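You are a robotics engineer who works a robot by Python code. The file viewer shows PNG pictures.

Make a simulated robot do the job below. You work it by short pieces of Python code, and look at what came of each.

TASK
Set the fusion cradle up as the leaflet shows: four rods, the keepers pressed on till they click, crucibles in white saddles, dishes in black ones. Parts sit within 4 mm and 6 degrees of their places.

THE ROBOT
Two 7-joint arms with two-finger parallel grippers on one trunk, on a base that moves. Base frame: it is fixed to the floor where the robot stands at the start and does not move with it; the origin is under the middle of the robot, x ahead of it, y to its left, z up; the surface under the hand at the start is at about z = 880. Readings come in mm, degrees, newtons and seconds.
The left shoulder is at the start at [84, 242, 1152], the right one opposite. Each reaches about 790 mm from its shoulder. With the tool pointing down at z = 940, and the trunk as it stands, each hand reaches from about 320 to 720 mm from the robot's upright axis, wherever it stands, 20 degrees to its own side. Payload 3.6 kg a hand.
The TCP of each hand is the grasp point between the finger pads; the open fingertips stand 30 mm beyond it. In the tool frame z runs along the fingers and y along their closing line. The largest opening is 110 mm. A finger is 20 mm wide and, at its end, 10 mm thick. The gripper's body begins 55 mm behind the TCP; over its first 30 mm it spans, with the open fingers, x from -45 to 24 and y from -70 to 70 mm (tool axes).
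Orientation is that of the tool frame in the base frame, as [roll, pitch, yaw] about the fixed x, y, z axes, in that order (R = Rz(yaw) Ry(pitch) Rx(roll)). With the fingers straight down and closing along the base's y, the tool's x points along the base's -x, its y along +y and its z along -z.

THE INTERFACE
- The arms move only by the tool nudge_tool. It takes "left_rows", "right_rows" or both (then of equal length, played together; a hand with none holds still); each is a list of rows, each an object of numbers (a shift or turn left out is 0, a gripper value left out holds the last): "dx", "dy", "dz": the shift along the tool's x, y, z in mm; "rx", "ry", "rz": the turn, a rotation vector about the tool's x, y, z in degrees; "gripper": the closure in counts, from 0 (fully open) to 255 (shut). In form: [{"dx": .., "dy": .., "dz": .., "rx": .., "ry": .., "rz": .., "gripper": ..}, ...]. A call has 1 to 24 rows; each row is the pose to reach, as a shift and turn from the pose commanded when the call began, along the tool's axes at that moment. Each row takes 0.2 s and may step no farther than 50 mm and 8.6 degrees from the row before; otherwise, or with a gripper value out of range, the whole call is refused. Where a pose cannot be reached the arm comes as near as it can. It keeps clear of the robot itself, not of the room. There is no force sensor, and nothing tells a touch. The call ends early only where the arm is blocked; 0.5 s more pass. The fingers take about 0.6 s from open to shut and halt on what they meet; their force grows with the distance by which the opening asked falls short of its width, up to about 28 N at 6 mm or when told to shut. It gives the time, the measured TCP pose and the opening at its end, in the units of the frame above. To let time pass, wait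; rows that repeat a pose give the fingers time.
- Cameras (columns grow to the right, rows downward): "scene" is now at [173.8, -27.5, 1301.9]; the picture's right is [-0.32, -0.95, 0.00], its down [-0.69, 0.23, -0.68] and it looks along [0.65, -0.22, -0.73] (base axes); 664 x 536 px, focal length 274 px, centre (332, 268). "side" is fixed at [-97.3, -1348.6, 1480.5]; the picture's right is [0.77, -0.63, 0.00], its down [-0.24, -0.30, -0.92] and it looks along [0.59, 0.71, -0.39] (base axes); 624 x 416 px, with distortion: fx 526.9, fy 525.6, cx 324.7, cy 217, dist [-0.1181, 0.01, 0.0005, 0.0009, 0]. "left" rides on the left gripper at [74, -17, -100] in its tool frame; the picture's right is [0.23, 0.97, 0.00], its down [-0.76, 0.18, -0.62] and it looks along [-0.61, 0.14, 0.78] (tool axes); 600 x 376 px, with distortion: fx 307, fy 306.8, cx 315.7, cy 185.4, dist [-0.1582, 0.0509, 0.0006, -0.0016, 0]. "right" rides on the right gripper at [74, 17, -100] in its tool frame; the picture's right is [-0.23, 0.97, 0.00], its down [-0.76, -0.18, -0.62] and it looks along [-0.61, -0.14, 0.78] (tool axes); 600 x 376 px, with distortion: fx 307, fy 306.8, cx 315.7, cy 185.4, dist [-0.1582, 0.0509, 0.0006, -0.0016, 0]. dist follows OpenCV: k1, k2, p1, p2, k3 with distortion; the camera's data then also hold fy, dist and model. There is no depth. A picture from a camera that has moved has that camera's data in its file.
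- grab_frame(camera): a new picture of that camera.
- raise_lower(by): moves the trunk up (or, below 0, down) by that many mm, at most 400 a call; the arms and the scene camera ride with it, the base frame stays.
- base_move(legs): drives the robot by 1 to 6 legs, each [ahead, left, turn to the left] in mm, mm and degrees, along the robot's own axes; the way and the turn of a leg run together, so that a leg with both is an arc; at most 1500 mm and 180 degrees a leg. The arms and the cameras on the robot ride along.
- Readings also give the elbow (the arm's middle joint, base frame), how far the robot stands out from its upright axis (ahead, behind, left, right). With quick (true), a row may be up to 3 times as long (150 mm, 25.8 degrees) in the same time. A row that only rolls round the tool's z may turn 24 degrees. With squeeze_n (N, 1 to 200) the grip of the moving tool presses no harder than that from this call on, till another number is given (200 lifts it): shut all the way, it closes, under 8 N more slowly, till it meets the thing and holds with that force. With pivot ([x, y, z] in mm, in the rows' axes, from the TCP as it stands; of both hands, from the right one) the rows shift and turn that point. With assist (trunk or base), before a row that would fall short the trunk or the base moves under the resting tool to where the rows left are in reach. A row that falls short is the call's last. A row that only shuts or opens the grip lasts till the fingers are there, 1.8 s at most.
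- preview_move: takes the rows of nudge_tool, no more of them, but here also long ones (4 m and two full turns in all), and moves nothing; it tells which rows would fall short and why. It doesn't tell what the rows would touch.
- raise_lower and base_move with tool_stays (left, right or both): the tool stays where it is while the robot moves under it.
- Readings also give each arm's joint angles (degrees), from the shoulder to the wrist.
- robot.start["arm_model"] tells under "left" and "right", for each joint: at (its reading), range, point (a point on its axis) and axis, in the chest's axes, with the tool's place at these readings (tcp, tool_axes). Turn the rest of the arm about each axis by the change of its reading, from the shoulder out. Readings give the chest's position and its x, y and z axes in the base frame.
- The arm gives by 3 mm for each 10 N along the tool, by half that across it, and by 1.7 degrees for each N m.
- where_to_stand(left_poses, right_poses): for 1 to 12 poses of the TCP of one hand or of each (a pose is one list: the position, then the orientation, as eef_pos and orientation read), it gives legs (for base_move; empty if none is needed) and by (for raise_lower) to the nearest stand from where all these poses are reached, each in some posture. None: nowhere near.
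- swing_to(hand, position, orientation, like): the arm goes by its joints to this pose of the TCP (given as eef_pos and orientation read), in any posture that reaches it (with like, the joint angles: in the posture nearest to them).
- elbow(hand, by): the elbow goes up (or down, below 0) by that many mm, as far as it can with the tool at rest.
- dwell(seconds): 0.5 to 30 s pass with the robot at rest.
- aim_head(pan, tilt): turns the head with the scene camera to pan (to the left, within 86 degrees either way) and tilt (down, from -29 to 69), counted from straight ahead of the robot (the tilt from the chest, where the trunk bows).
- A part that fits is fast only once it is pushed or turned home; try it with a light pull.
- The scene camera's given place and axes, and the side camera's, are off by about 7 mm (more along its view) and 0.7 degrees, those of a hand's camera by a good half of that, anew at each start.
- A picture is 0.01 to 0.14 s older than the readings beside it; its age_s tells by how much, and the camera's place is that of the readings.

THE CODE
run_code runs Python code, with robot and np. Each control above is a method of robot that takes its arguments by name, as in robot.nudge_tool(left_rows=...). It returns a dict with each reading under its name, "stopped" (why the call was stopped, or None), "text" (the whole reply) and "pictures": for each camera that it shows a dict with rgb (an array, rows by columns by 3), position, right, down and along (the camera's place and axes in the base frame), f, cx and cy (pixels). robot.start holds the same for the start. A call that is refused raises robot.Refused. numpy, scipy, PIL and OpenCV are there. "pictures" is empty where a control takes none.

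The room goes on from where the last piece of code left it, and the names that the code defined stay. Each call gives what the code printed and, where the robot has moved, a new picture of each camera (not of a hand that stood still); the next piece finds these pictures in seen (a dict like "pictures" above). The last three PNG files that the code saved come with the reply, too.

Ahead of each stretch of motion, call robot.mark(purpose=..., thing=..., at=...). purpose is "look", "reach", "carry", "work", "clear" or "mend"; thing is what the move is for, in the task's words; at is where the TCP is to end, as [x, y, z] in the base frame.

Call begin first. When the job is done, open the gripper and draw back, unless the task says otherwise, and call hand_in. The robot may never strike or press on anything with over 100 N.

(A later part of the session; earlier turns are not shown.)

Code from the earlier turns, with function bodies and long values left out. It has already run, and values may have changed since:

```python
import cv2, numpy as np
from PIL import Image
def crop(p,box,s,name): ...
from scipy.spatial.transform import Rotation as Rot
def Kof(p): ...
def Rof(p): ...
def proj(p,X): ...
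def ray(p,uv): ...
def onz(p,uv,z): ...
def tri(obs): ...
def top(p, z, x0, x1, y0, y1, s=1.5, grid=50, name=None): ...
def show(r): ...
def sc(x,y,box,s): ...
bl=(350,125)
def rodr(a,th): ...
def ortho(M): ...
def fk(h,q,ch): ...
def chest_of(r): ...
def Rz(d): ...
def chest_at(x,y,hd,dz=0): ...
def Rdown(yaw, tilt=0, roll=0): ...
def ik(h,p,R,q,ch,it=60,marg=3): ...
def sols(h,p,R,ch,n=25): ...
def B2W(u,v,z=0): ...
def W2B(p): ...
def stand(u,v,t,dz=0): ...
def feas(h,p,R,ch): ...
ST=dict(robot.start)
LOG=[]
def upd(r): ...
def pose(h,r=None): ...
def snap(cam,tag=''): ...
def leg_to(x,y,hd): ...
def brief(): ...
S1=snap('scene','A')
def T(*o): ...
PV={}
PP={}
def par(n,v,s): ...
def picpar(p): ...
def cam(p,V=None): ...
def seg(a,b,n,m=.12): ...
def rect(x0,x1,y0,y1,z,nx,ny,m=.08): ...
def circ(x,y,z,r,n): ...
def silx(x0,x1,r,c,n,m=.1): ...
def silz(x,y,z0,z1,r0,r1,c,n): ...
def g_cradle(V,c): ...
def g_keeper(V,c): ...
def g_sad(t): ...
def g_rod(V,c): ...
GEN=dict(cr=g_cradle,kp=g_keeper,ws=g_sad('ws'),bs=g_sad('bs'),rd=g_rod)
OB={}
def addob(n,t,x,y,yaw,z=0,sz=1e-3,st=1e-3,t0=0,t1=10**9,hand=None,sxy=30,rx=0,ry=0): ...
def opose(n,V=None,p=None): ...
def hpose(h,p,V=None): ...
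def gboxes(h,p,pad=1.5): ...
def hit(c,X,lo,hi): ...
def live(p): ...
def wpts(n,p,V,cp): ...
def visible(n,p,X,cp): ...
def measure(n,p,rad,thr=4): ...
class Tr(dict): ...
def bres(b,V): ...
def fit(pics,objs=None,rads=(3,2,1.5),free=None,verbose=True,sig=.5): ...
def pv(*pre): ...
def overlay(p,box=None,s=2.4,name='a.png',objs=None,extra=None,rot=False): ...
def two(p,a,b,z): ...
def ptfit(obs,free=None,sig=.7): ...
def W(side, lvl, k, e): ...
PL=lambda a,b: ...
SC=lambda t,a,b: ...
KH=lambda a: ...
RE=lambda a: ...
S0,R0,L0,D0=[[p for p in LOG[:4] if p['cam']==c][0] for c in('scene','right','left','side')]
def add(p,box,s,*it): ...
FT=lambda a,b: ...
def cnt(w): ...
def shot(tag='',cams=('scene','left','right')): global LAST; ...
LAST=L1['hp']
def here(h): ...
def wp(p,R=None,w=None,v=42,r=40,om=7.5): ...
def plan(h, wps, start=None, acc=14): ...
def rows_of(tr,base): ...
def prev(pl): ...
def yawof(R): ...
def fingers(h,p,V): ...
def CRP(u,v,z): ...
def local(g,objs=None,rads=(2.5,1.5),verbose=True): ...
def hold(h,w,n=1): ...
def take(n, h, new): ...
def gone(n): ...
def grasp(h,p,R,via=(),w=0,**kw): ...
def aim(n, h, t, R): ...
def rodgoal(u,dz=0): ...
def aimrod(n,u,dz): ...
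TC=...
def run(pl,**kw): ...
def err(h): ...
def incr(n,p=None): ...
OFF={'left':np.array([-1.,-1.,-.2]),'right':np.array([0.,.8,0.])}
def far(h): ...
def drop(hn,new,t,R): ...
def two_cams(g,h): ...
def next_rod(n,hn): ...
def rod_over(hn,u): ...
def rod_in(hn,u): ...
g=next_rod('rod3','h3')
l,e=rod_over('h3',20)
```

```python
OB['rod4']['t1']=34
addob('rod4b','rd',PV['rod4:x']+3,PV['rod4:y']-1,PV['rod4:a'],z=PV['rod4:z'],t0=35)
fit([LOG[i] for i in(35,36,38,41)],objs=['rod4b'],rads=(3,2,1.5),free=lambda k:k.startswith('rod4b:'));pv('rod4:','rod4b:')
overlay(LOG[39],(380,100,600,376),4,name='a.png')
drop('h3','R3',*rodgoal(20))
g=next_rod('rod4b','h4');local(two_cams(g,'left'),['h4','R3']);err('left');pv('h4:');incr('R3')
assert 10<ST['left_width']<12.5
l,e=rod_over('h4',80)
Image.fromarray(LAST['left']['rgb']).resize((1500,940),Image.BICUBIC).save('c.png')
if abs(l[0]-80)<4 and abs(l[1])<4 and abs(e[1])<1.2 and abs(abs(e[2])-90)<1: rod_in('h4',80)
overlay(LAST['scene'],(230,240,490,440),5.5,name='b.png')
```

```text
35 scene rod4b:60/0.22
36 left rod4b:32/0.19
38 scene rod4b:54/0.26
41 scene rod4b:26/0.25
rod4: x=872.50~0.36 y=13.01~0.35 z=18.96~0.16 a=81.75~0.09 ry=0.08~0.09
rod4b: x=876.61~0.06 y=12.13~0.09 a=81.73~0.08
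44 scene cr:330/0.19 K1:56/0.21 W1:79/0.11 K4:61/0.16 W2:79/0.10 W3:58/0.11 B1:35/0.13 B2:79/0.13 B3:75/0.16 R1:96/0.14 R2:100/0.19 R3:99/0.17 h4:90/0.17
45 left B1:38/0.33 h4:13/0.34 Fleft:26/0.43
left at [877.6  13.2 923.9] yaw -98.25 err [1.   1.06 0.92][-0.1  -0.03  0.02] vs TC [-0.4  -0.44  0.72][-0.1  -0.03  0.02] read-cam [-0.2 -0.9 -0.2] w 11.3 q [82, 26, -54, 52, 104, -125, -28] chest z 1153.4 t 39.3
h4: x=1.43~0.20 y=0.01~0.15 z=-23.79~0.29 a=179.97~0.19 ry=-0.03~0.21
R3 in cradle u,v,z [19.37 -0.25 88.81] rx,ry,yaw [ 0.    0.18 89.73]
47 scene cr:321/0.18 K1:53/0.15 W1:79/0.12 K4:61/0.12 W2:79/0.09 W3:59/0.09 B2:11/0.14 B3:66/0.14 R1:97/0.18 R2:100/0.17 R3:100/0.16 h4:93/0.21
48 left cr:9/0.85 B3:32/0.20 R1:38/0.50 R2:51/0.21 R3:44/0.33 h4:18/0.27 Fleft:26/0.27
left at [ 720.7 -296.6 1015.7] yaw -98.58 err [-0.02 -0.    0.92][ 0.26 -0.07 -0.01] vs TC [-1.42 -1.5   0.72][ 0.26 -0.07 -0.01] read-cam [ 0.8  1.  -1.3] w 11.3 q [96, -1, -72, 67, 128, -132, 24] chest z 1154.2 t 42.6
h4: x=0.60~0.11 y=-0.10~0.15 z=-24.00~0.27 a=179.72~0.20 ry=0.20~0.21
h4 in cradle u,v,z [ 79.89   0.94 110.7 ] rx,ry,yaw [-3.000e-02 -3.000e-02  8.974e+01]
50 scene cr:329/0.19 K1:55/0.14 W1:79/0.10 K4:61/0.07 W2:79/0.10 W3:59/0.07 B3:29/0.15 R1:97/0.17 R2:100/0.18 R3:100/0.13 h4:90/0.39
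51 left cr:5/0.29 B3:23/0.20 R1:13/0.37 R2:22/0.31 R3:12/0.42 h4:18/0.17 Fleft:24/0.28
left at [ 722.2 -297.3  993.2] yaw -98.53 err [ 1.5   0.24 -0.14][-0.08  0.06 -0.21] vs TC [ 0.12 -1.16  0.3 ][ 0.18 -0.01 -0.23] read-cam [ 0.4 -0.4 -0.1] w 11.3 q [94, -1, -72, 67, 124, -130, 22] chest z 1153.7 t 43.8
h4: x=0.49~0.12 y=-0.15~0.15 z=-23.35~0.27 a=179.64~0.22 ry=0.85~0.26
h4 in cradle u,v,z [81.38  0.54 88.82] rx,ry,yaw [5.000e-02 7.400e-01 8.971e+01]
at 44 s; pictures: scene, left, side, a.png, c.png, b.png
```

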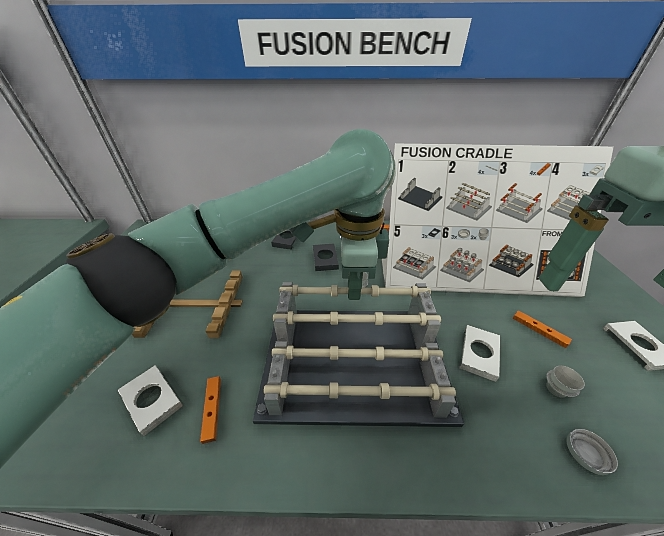

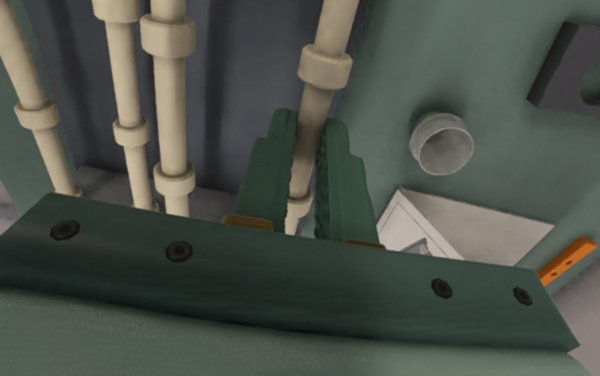

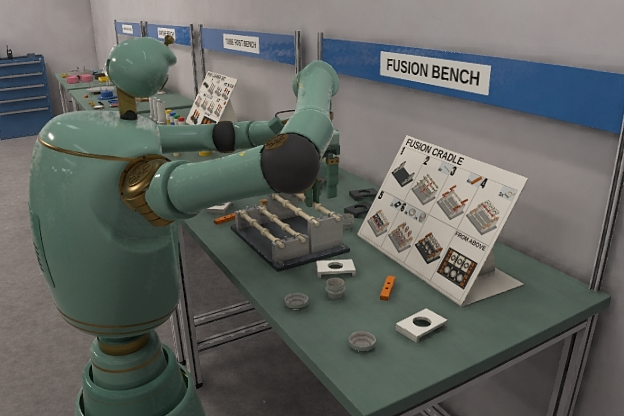

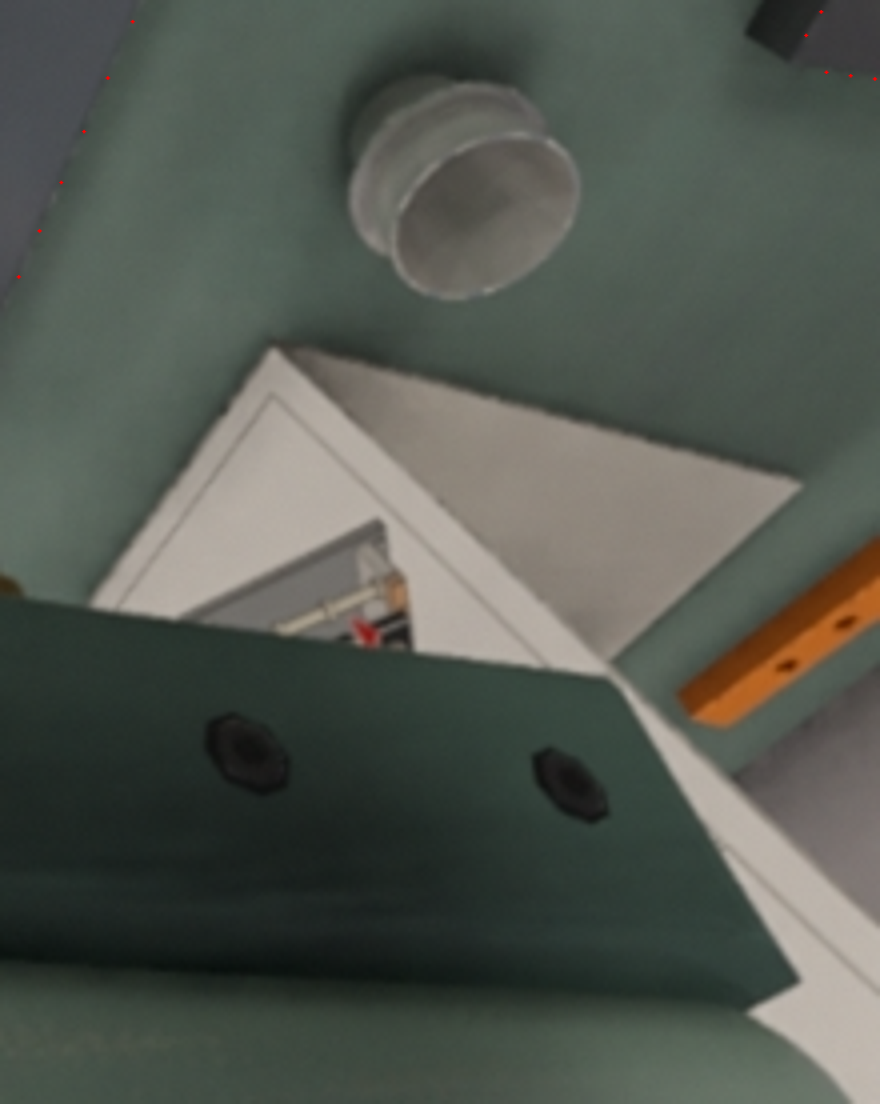

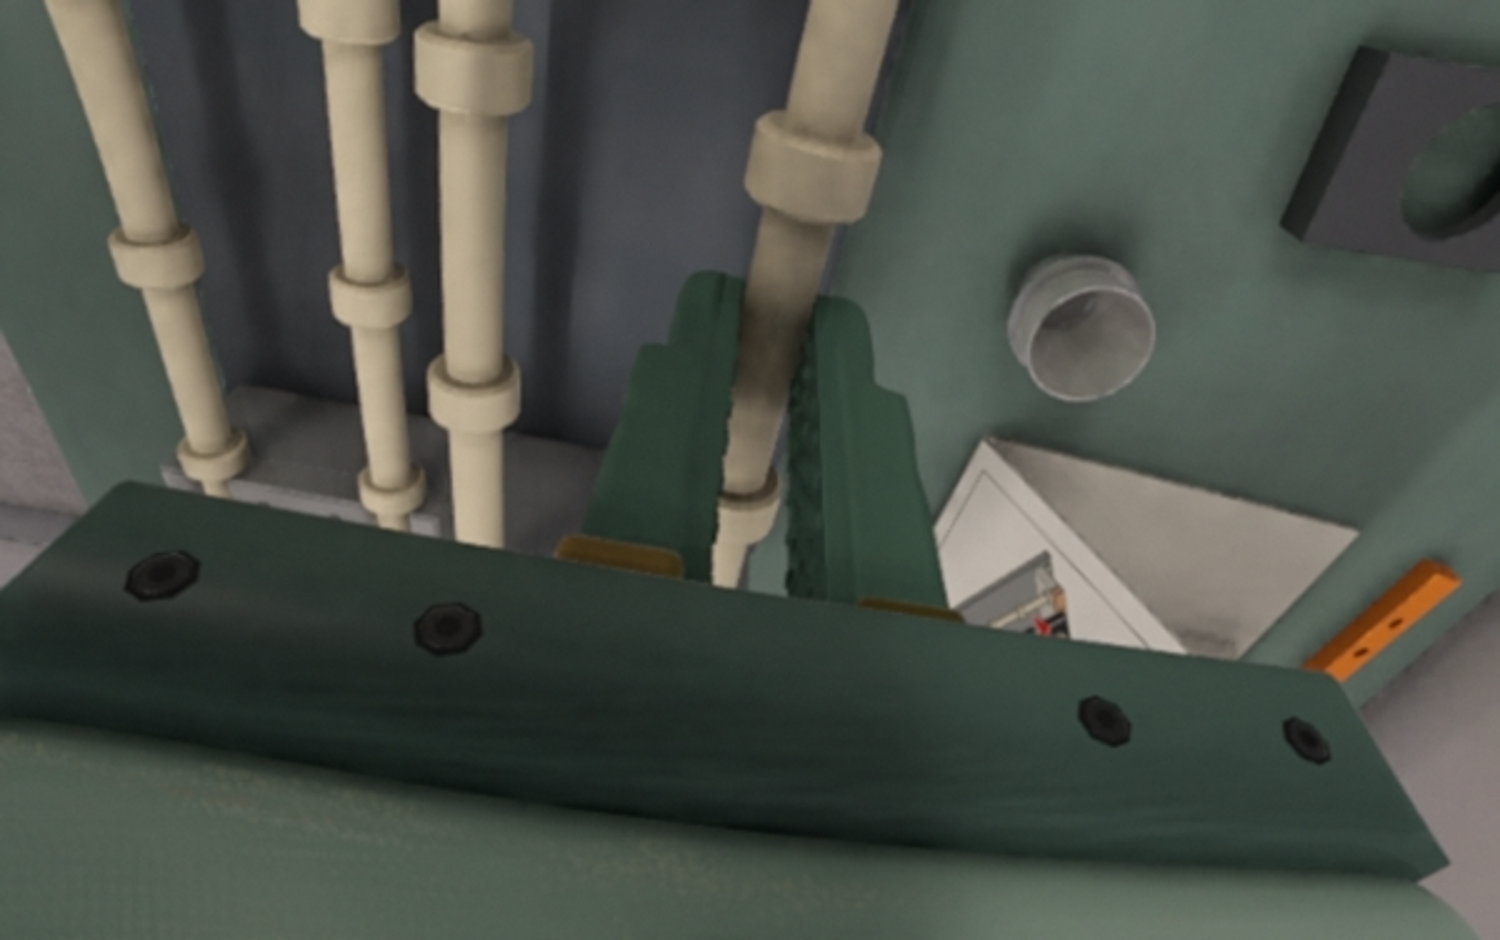

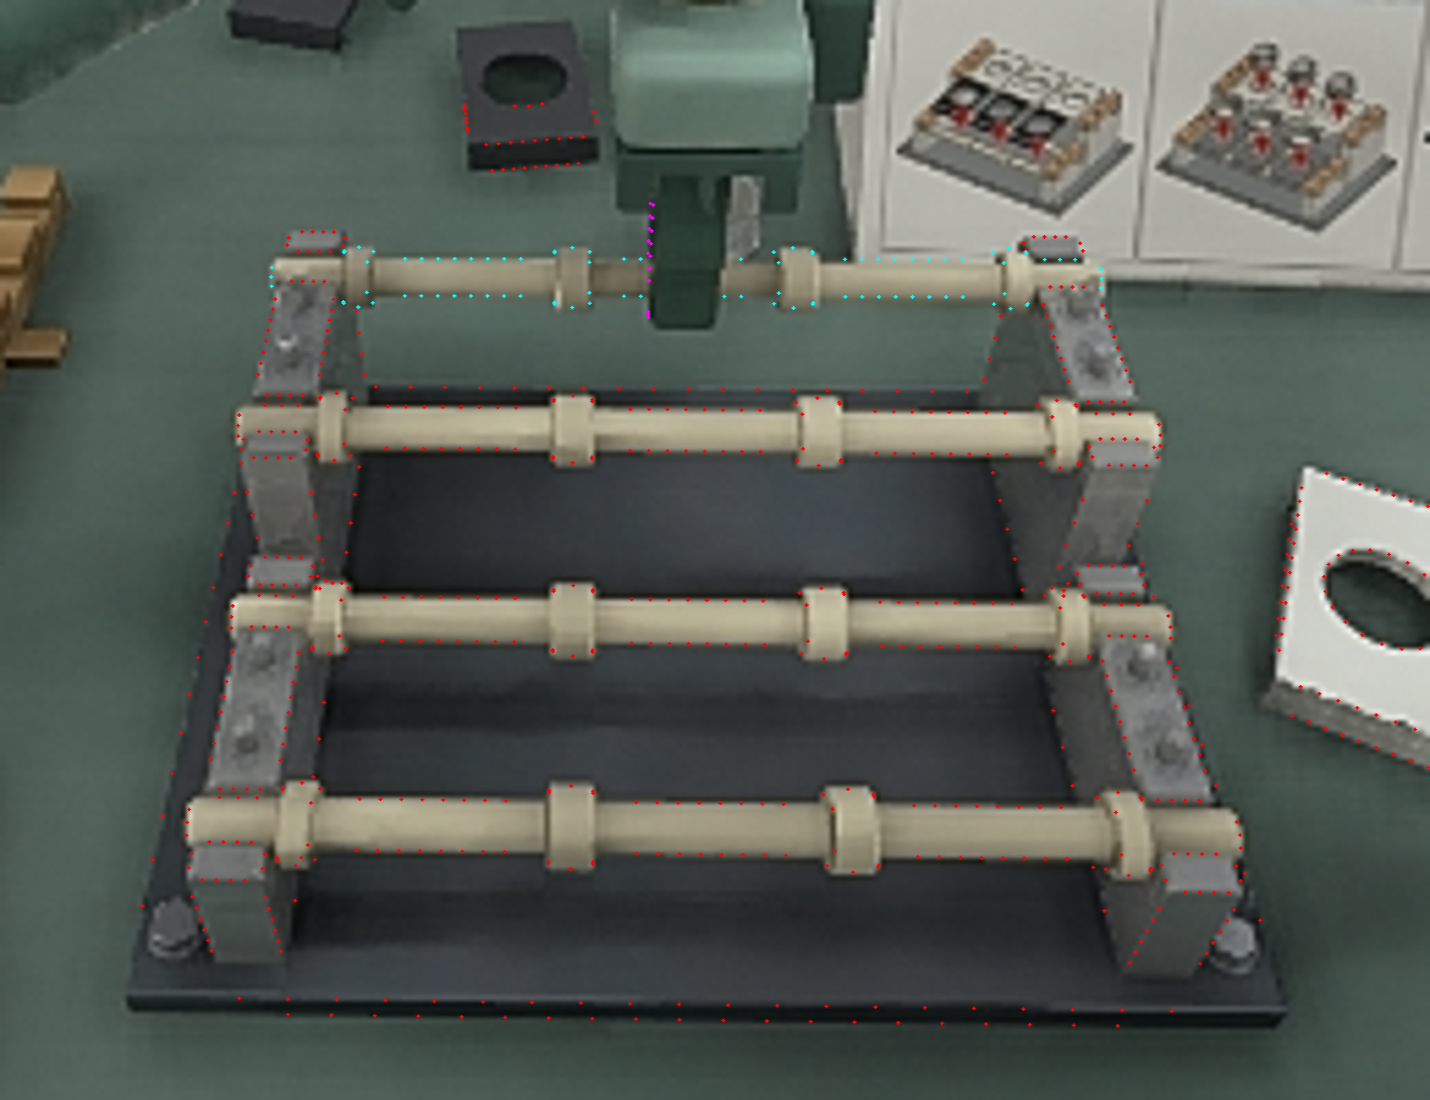

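```python
for n,v,s in [('w',211,5),('l',300,6),('a',30,3),('f',185,10)]: par('lf.'+n,v,s)
def g_leaf(V,c):
    w,l,a,f=[V['lf.'+n] for n in 'wlaf'];dx,dz=l*np.sin(np.radians(a)),l*np.cos(np.radians(a))
    E=[seg((0,s*w,3),(dx,s*w,3+dz),20,.03) for s in(1,-1)]+[seg((dx,-w,3+dz),(dx,w,3+dz),20,.03),seg((0,-w,1),(0,w,1),20,.03)]+[seg((10,s*w,2),(f,s*w,2),12,.03) for s in(1,-1)]+[seg((f,-w,2),(f,w,2),25,.02)]
    return np.vstack(E),[((dx*i/20+1,-w+1,3+dz*i/20),(dx*(i+1)/20,w-1,3+dz*(i+1)/20)) for i in range(20)]
GEN['lf']=g_leaf;addob('leaf','lf',757,-602,-11.5)
C=cam(LOG[48]);A,B=onz(C,[sc(1396,623,(0,0),2.5),sc(1360,653,(0,0),2.5)],891);print(A,B)
addob('K3','kp',(A[0]+B[0])/2,(A[1]+B[1])/2,np.degrees(np.arctan2(*(B-A)[1::-1])))
LF=lambda s,t:(lambda V:(t*V['lf.l']*np.sin(np.radians(V['lf.a'])),s*V['lf.w'],3+t*V['lf.l']*np.cos(np.radians(V['lf.a']))))
ob=[];add(LOG[48],(0,0),2.5,('leaf',LF(1,0),990,437),('leaf',lambda V:(V['lf.f'],V['lf.w'],2),1359,530))
add(S1,(375,135),6,('leaf',LF(1,0),62,922),('leaf',LF(-1,0),1253,968),('leaf',LF(1,1),121,52),('leaf',lambda V:(V['lf.f'],V['lf.w'],2),22,630))
add(D0,bl,6,('leaf',LF(1,0),45,662),('leaf',LF(-1,0),668,1087),('leaf',LF(-1,1),1067,320),('leaf',LF(1,1),338,60),('leaf',lambda V:(V['lf.f'],-V['lf.w'],2),1043,957))
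ptfit(ob,free=lambda k:k.startswith('lf.') or k.startswith('leaf:'));pv('lf.','leaf:')
for n in 'wlaf': par('lf.'+n,PV['lf.'+n],1e-3)
fit([LOG[i] for i in(0,4,39,42,48,51)],objs=['K3'],rads=(3,2,1.5),free=lambda k:k.startswith('K3:'));pv('K3:')
t,R=opose('leaf')
for nm,f in(('BL',LF(1,0)),('TL',LF(1,1)),('TR',LF(-1,1)),('footL',lambda V:(V['lf.f'],V['lf.w'],2))): X=t+R@np.array(f(PV));print(nm,X.round(),W2B(X).round())
print('K3',W2B(opose('K3')[0]),'K2',W2B(opose('K2')[0]))
print('bench back',[W2B(x).round() for x in onz(cam(S1),[(140,222),(260,221),(375,221)],881)],'front',[W2B(x).round() for x in onz(cam(S1),[(5,510),(330,515),(660,518)],881)])
overlay(LOG[48],(340,60,600,330),4,name='a.png');overlay(LOG[39],(340,60,600,330),4,name='b.png')
```

```text
[1040.94214822 -478.01707979  891.        ] [1034.67045988 -501.77728557  891.        ]
pt resid [0.5 0.7 1.1 0.1 0.8 0.5 1.3 0.3 0.  0.1 0.2]
lf. w=211.08 l=299.92 a=29.52 f=189.07
leaf: x=763.83 y=-595.11 a=-11.58
0 scene K3:36/0.27
4 scene K3:15/0.14
39 left K3:49/0.47
42 left K3:30/0.44
48 left K3:53/0.21
51 left K3:53/0.82
K3: x=1037.31~0.13 y=-489.41~0.16 a=-103.68~0.39
BL [ 806. -388.  884.] [179. -78. 884.]
TL [ 951. -418. 1145.] [ 327.  -87. 1145.]
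TR [ 866. -832. 1145.] [ 303. -508. 1145.]
footL [ 991. -426.  883.] [368. -89. 883.]
K3 [ 422.65285441 -144.91654207  881.00259599] K2 [411.62976841 397.4774496  881.00259599]
bench back [array([464., 624., 881.]), array([471., 260., 881.]), array([472., -90., 881.])] front [array([-199.,  423.,  881.]), array([-200.,   37.,  881.]), array([-200., -345.,  881.])]
at 44 s; pictures: a.png, b.png
```

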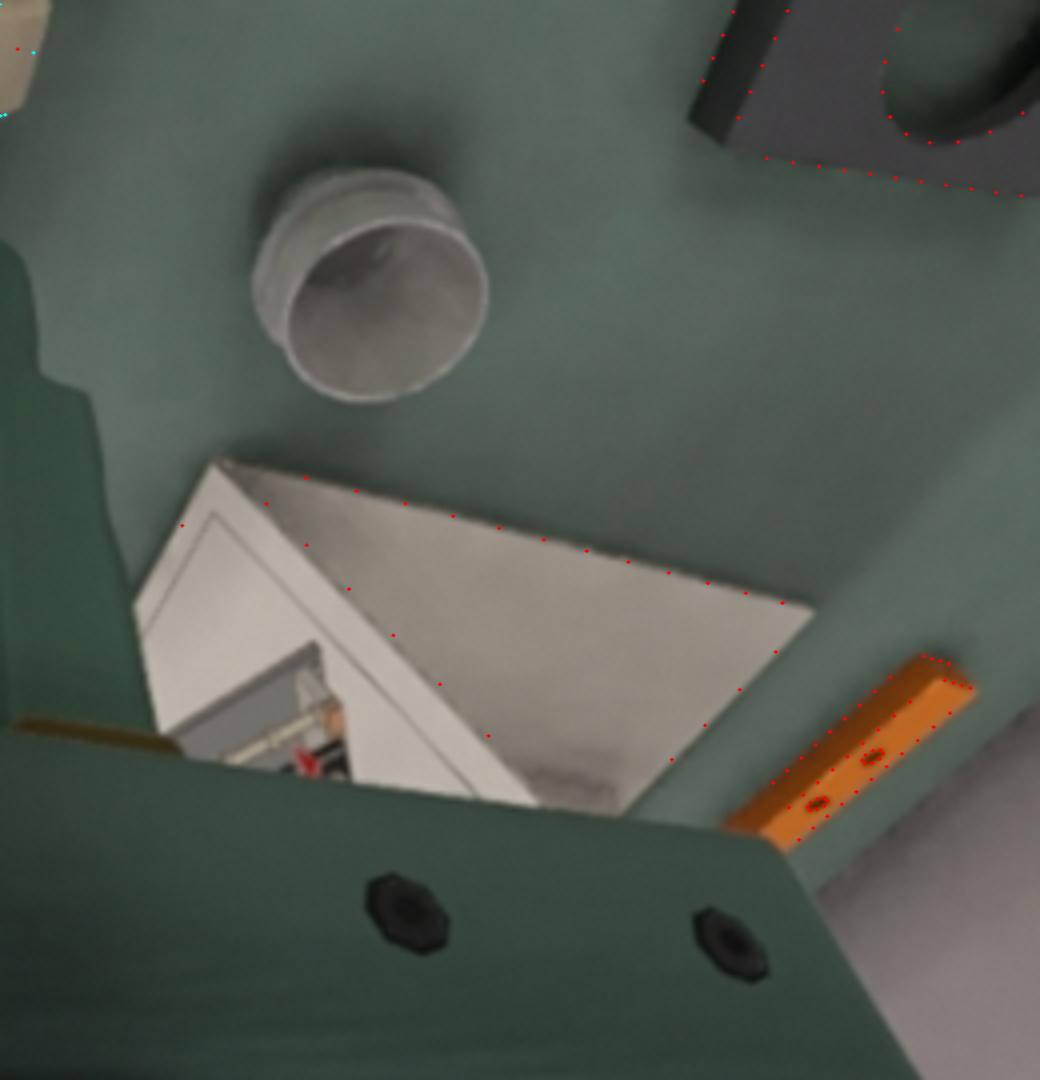

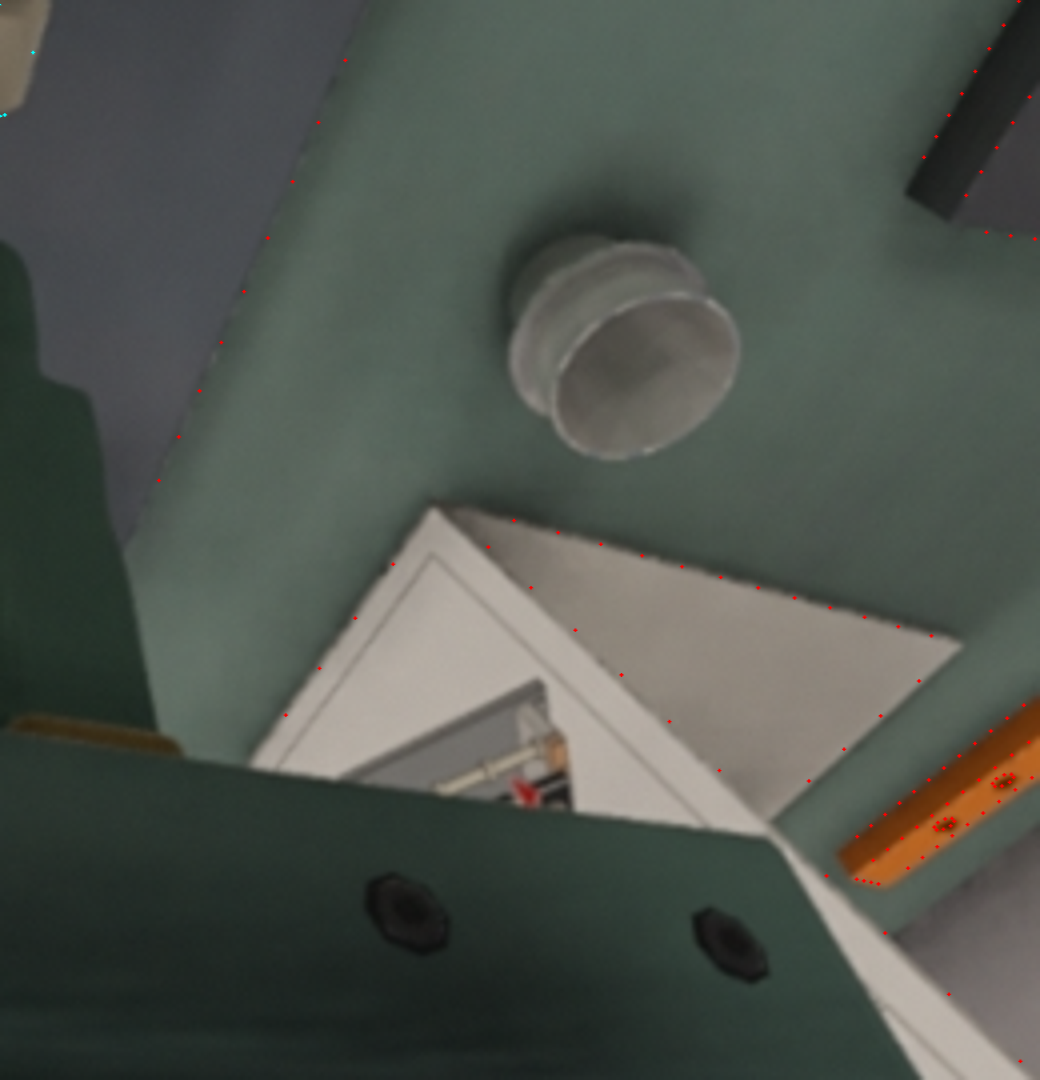

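```python
us=np.arange(150,471,10);vs=np.arange(-620,100,10);U,Vv=np.meshgrid(us,vs,indexing='ij')
seen_=np.zeros(U.shape,int)
for z in(885,920):
    X=np.array([B2W(u,v,z) for u,v in zip(U.ravel(),Vv.ravel())])
    for p in [LOG[i] for i in(0,3,4,5,6,10,39,48,51)]:
        C=cam(p);uv=proj(C,X);H,Wd=p['rgb'].shape[:2];cc=(X-C['position'])@Rof(C).T
        ok=(uv[:,0]>0)&(uv[:,0]<Wd)&(uv[:,1]>0)&(uv[:,1]<H)&(np.hypot(cc[:,0],cc[:,1])<1.7*cc[:,2])&visible('x',p,X,C['position'])
        seen_|=ok.reshape(U.shape)
print('v from',vs[-1],'to',vs[0])
for i in range(len(us))[::-2]: print(us[i],''.join('.' if s else '#' for s in seen_[i][::-1]))
crop(D0,(424,150,624,416),5.5,'a.png');crop(D0,(280,20,440,200),7,'b.png')
crop(LOG[48],(420,200,560,300),9,'c.png')
```

```text
v from 90 to -620
470 ................................#########...............................
450 ...............................###########..............................
430 ..............................##############............................
410 ............................#################...........................
390 ............................##################..........................
370 ...........................####################.........................
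350 ..........................######################........................
330 ..........................########################......................
310 .........................##########################.....................
290 ........................############################....................
270 .......................##############################...................
250 ......................################################..................
230 .....................##################################.................
210 ...................######################################...............
190 .........................#################################..............
170 ........................................................................
150 ........................................................................
at 44 s; pictures: a.png, b.png, c.png
```

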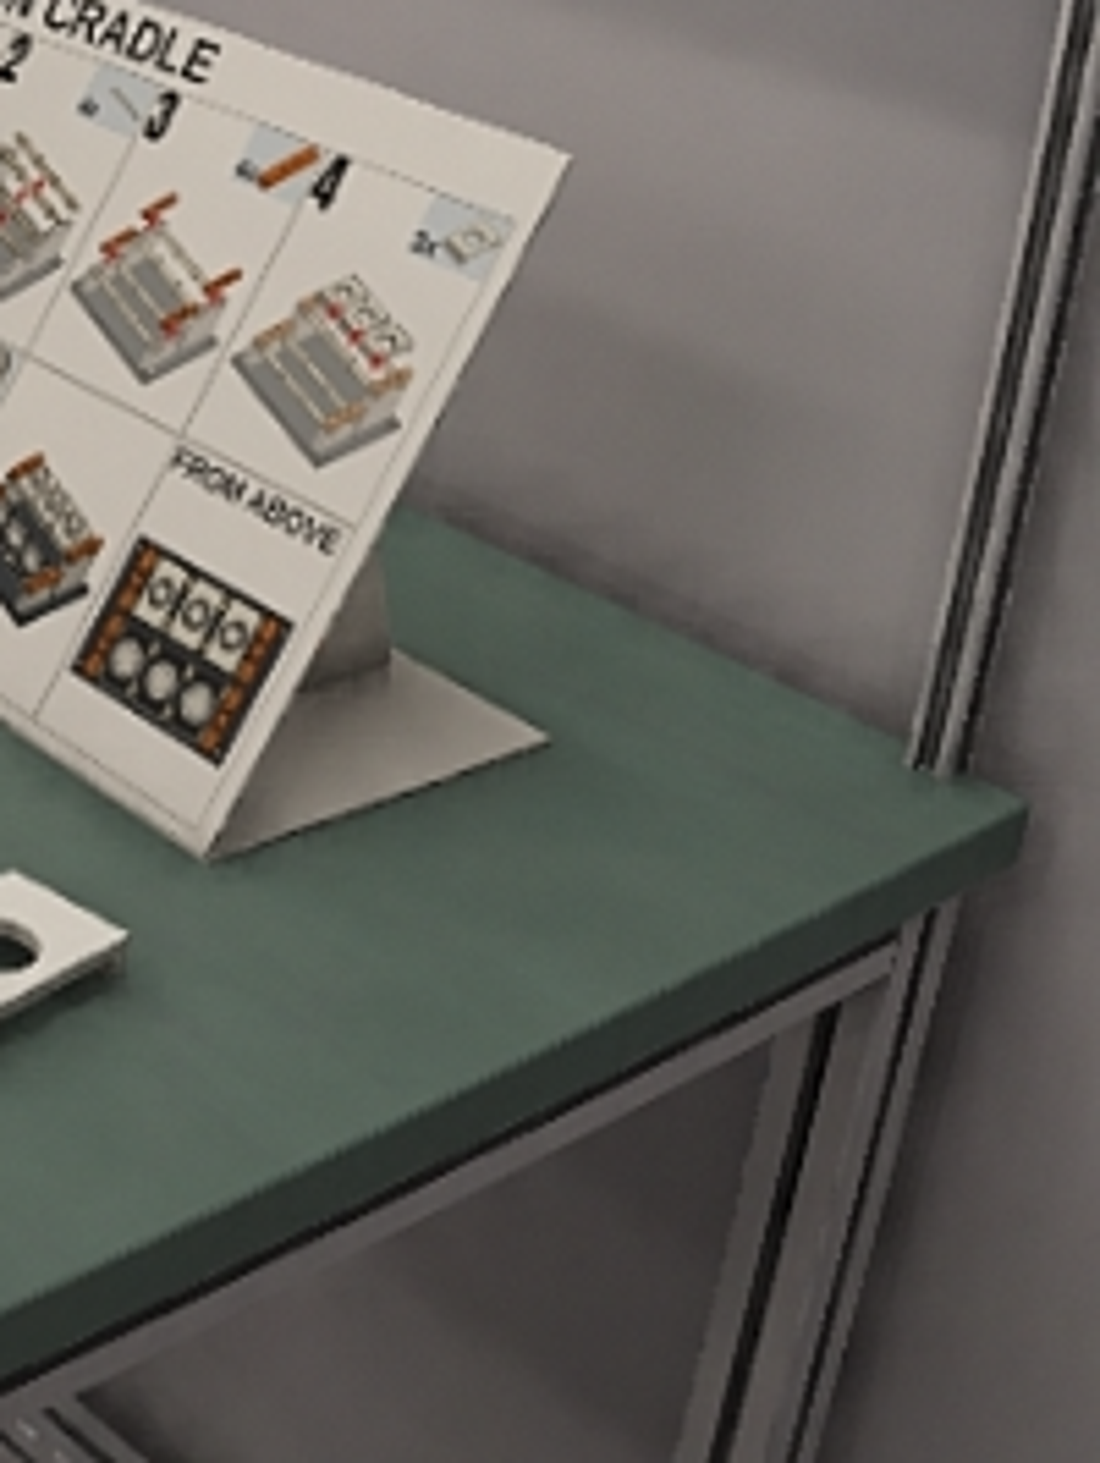

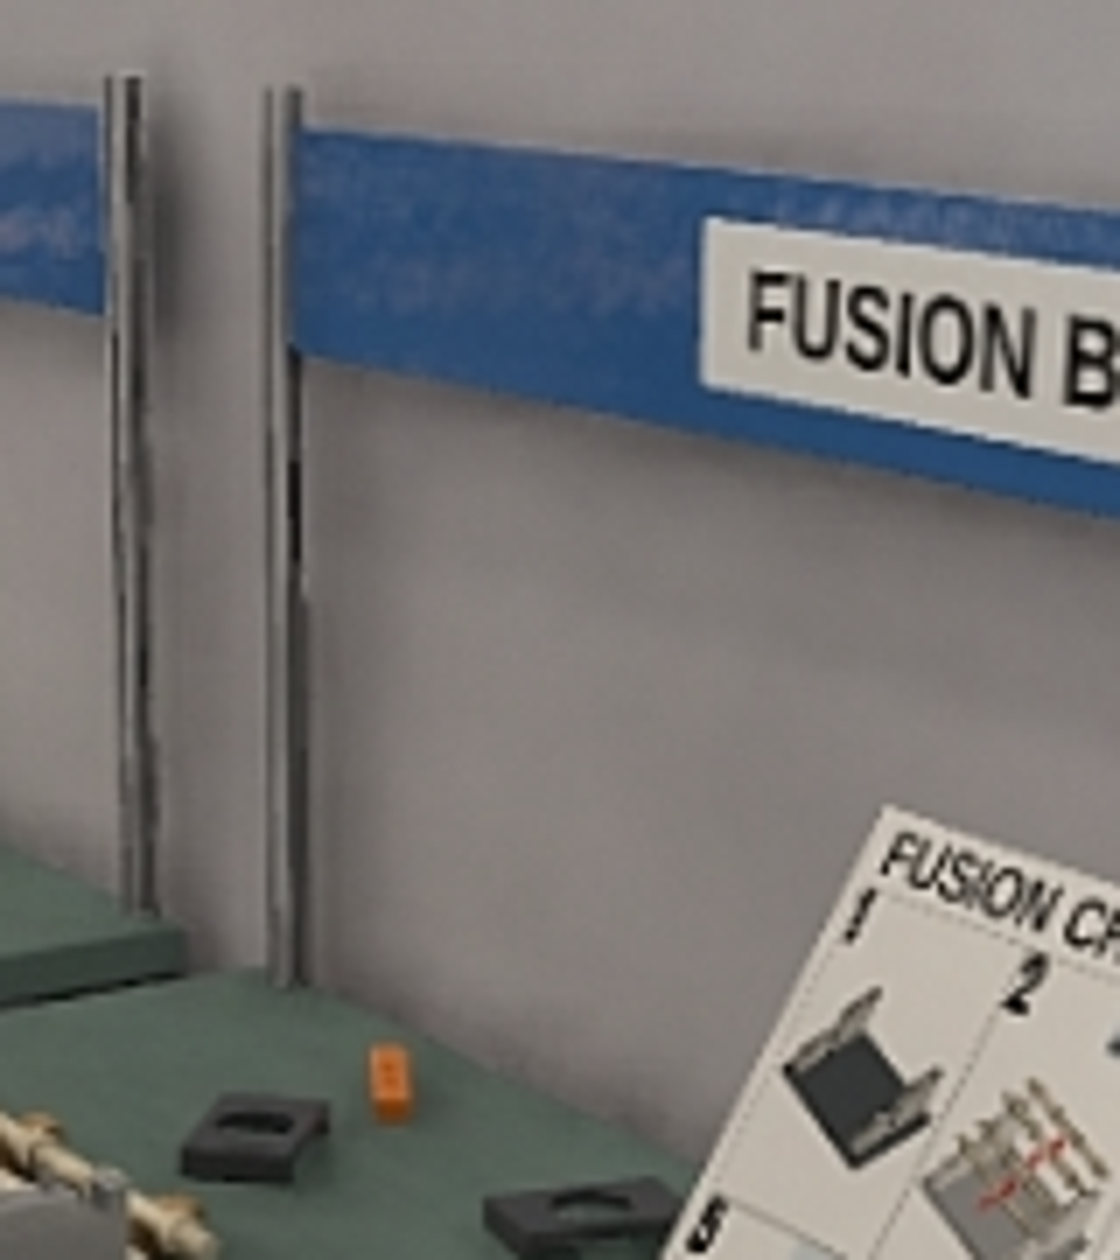

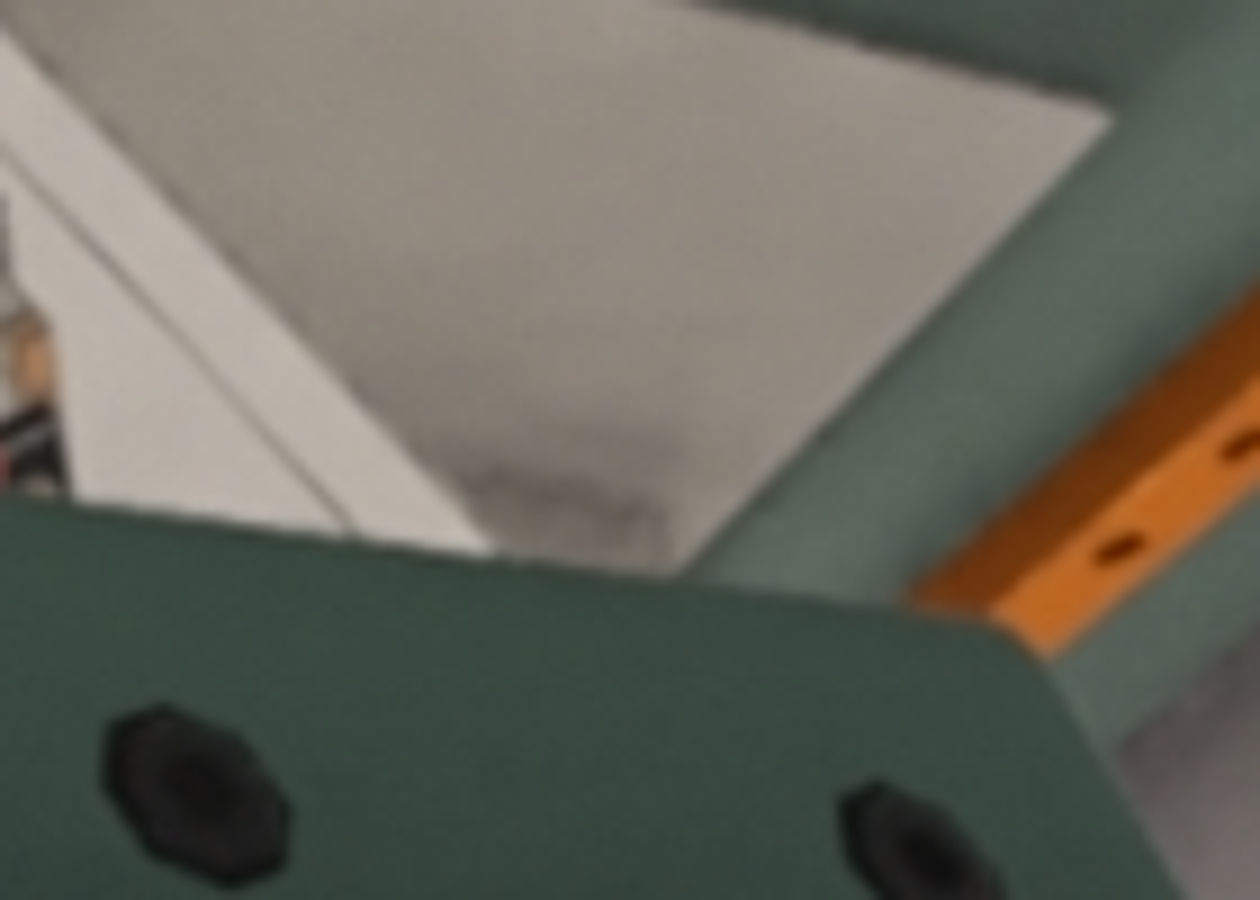

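```python
def enh(p,box,s,name,g=2.0):
    a=p['rgb'][box[1]:box[3],box[0]:box[2]].astype(float);a=np.clip((a-a.mean())*g+128,0,255).astype(np.uint8)
    Image.fromarray(a).resize((int(a.shape[1]*s),int(a.shape[0]*s)),Image.BICUBIC).save(name)
enh(S0,(520,60,664,440),3.5,'a.png');enh(LOG[10],(0,140,160,376),5,'b.png');enh(LOG[6],(0,140,160,376),5,'c.png')
```

```text
at 44 s; pictures: a.png, b.png, c.png
```

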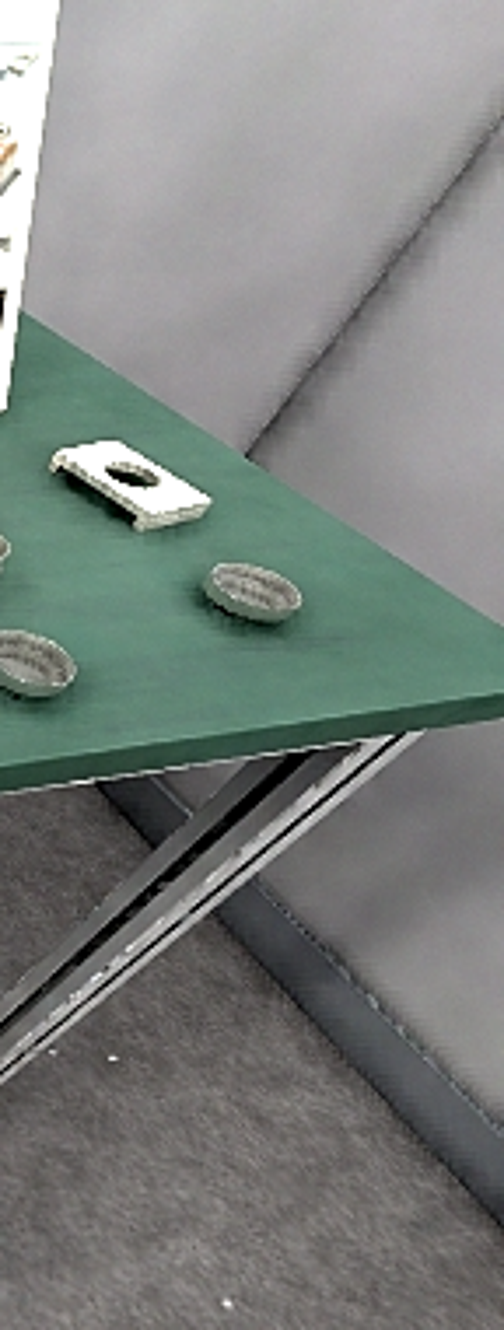

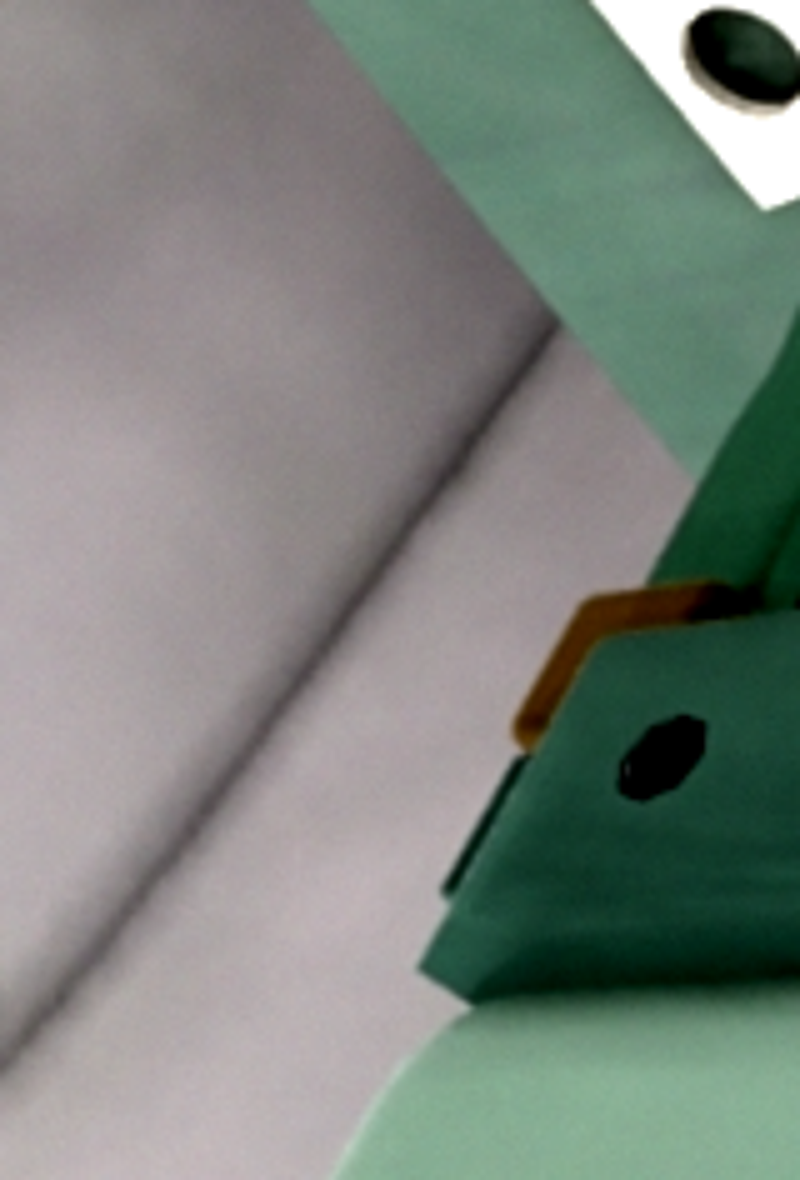

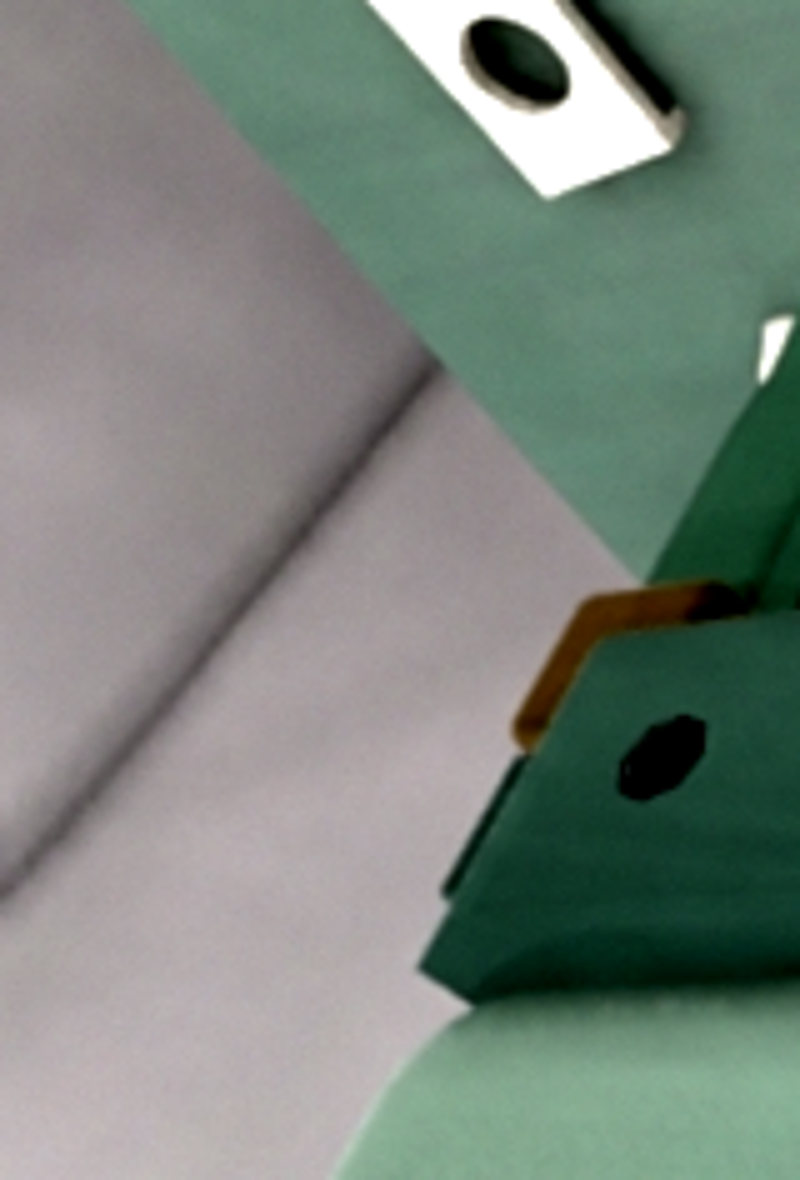

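```python
A=np.zeros((2,2));bb=np.zeros(2)
for p,box,s,pts in[(S0,(520,60),3.5,[(247,457),(500,115)]),(LOG[10],(0,140),5,[(558,322),(5,1068)]),(LOG[6],(0,140),5,[(440,362),(5,893)])]:
    C=cam(p)
    for q in pts:
        d=ray(C,sc(*q,box,s))[:2];d/=np.linalg.norm(d);M=np.eye(2)-np.outer(d,d);A+=M;bb+=M@C['position'][:2];print(p['id'],np.degrees(np.arctan2(d[1],d[0])))
print('corner',W2B(np.linalg.solve(A,bb)))
print('floor line',[W2B(x).round() for x in onz(cam(S0),[sc(100,788,(520,60),3.5),sc(500,1235,(520,60),3.5)],0)])
print('bench right/back',[W2B(x).round() for x in onz(cam(D0),[sc(1027,802,(424,150),5.5),sc(400,505,(424,150),5.5),sc(5,1310,(424,150),5.5)],881)])
print('sign bottom',tri([(cam(S1),(237,68)),(cam(D0),sc(700,385,(280,20),7))])[0].round(), W2B(tri([(cam(S1),(237,68)),(cam(D0),sc(700,385,(280,20),7))])[0]))
D2=snap('side','belly');D2['hp']=LAST
C=cam(D2);im=np.array(Image.fromarray(D2['rgb']).crop((0,100,260,416)).resize((1040,1264),Image.BICUBIC))
x0,y0,hd=ST['robot x, y, heading']
for z in(700,750,800,850,881,950,1050):
    for r_ in(130,160):
        X=np.array([np.array([x0,y0,z])+Rz(hd+a)@[r_,0,0] for a in range(0,360,5)])
        for u in proj(C,X): cv2.circle(im,(int((u[0]+.5)*4),int((u[1]-99.5)*4)),2 if z==881 else 1,(255,0,0) if r_==130 else(255,255,0),-1)
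Image.fromarray(im).save('a.png')
```

```text
0 -64.96409554135846
0 -64.7254214268958
10 -68.31697624007569
10 -68.13822922849415
6 -70.3817191278565
6 -70.34784228427338
corner [  492.63165768 -1301.28537773     0.        ]
floor line [array([  331., -1295.,     0.]), array([ -391., -1277.,     0.])]
bench right/back [array([ 472., -653.,  881.]), array([ 472., -315.,  881.]), array([ -79., -652.,  881.])]
sign bottom [1158. -109. 1257.] [ 487.58494879  249.29131899 1257.48543572]
at 44 s; pictures: a.png
```

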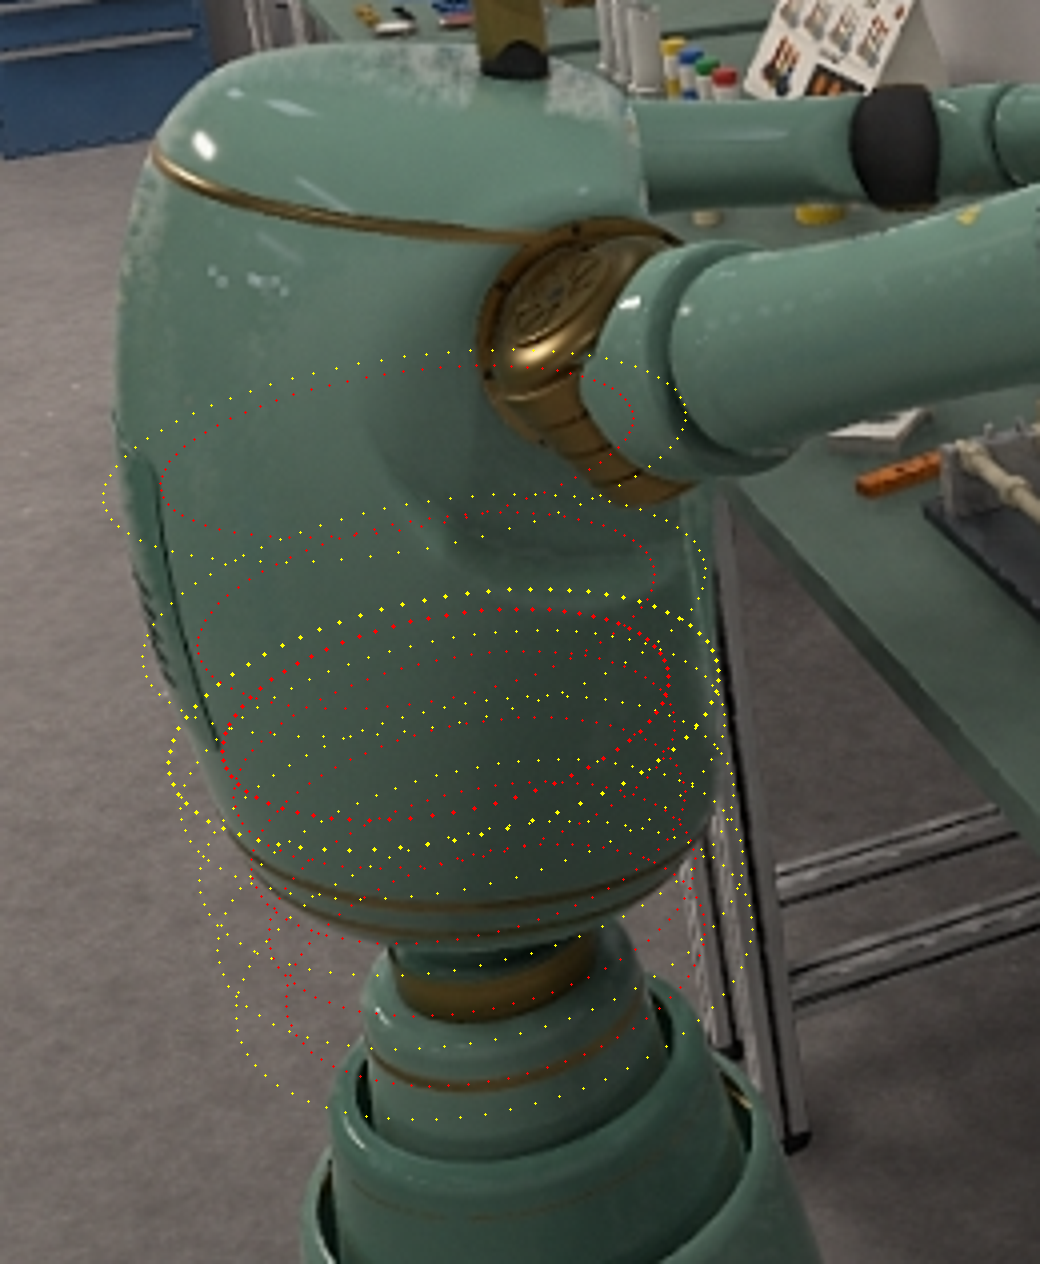

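```python
OFF['left']=np.array([-1.1,-1.3,.3]);OFF['right']=np.array([-.4,1.2,.3])
def far(h): return TC[h][0]+OFF[h],TC[h][1]
def setgrip(h,w,**kw):
    b=far(h);return run({h:([(b[0],b[1],cnt(w))],b)},**kw)
k1=opose('K1')[0];k4=opose('K4')[0];p0=far('left')[0]
def mk():
    return {'left':plan('left',[wp([p0[0],p0[1],1052],r=35),wp([k1[0],k1[1],1035],Rdown(PV['K1:a']-180),34,r=50),wp([k1[0],k1[1],960],v=28)],start=far('left')),
        'right':plan('right',[wp([k4[0],k4[1],1010],Rdown(PV['K4:a']-180),34,r=40,om=8),wp([k4[0],k4[1],960],v=28)],start=far('right'))}
prev(mk())
robot.mark(purpose='clear',thing='fourth rod',at=[p0[0],p0[1],1052])
setgrip('left',27);drop('h4','R4',*rodgoal(80))
robot.mark(purpose='reach',thing='near keepers',at=[k1[0],k1[1],960])
run(mk());g=shot('K1 K4 hover');err('left');err('right')
overlay(g['left'],name='a.png');overlay(g['right'],name='b.png')
```

```text
rows {'left': 17, 'right': 22} | every row is in reach
left at [591.  -58.4 958.9] yaw -174.82 err [-0.24  0.63 -1.14][ 0.04 -0.27 -0.23] vs TC [-1.34 -0.67 -0.84][ 0.04 -0.27 -0.23] read-cam [-0.4 -0.8  1. ] w 34.3 q [78, 47, -66, 133, 133, -133, -36] chest z 1156.6 t 49.3
right at [ 653.2 -650.2  959.9] yaw -146.27 err [-2.97 -2.31 -0.12][ 0.22  0.   -0.07] vs TC [-3.37 -1.11  0.18][ 0.22  0.   -0.07] read-cam [1.3 0.1 0.2] w 34.1 q [98, 62, -88, 90, -126, 110, -50] chest z 1156.6 t 49.3
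at 49 s; pictures: scene, right, left, side, a.png, b.png
```

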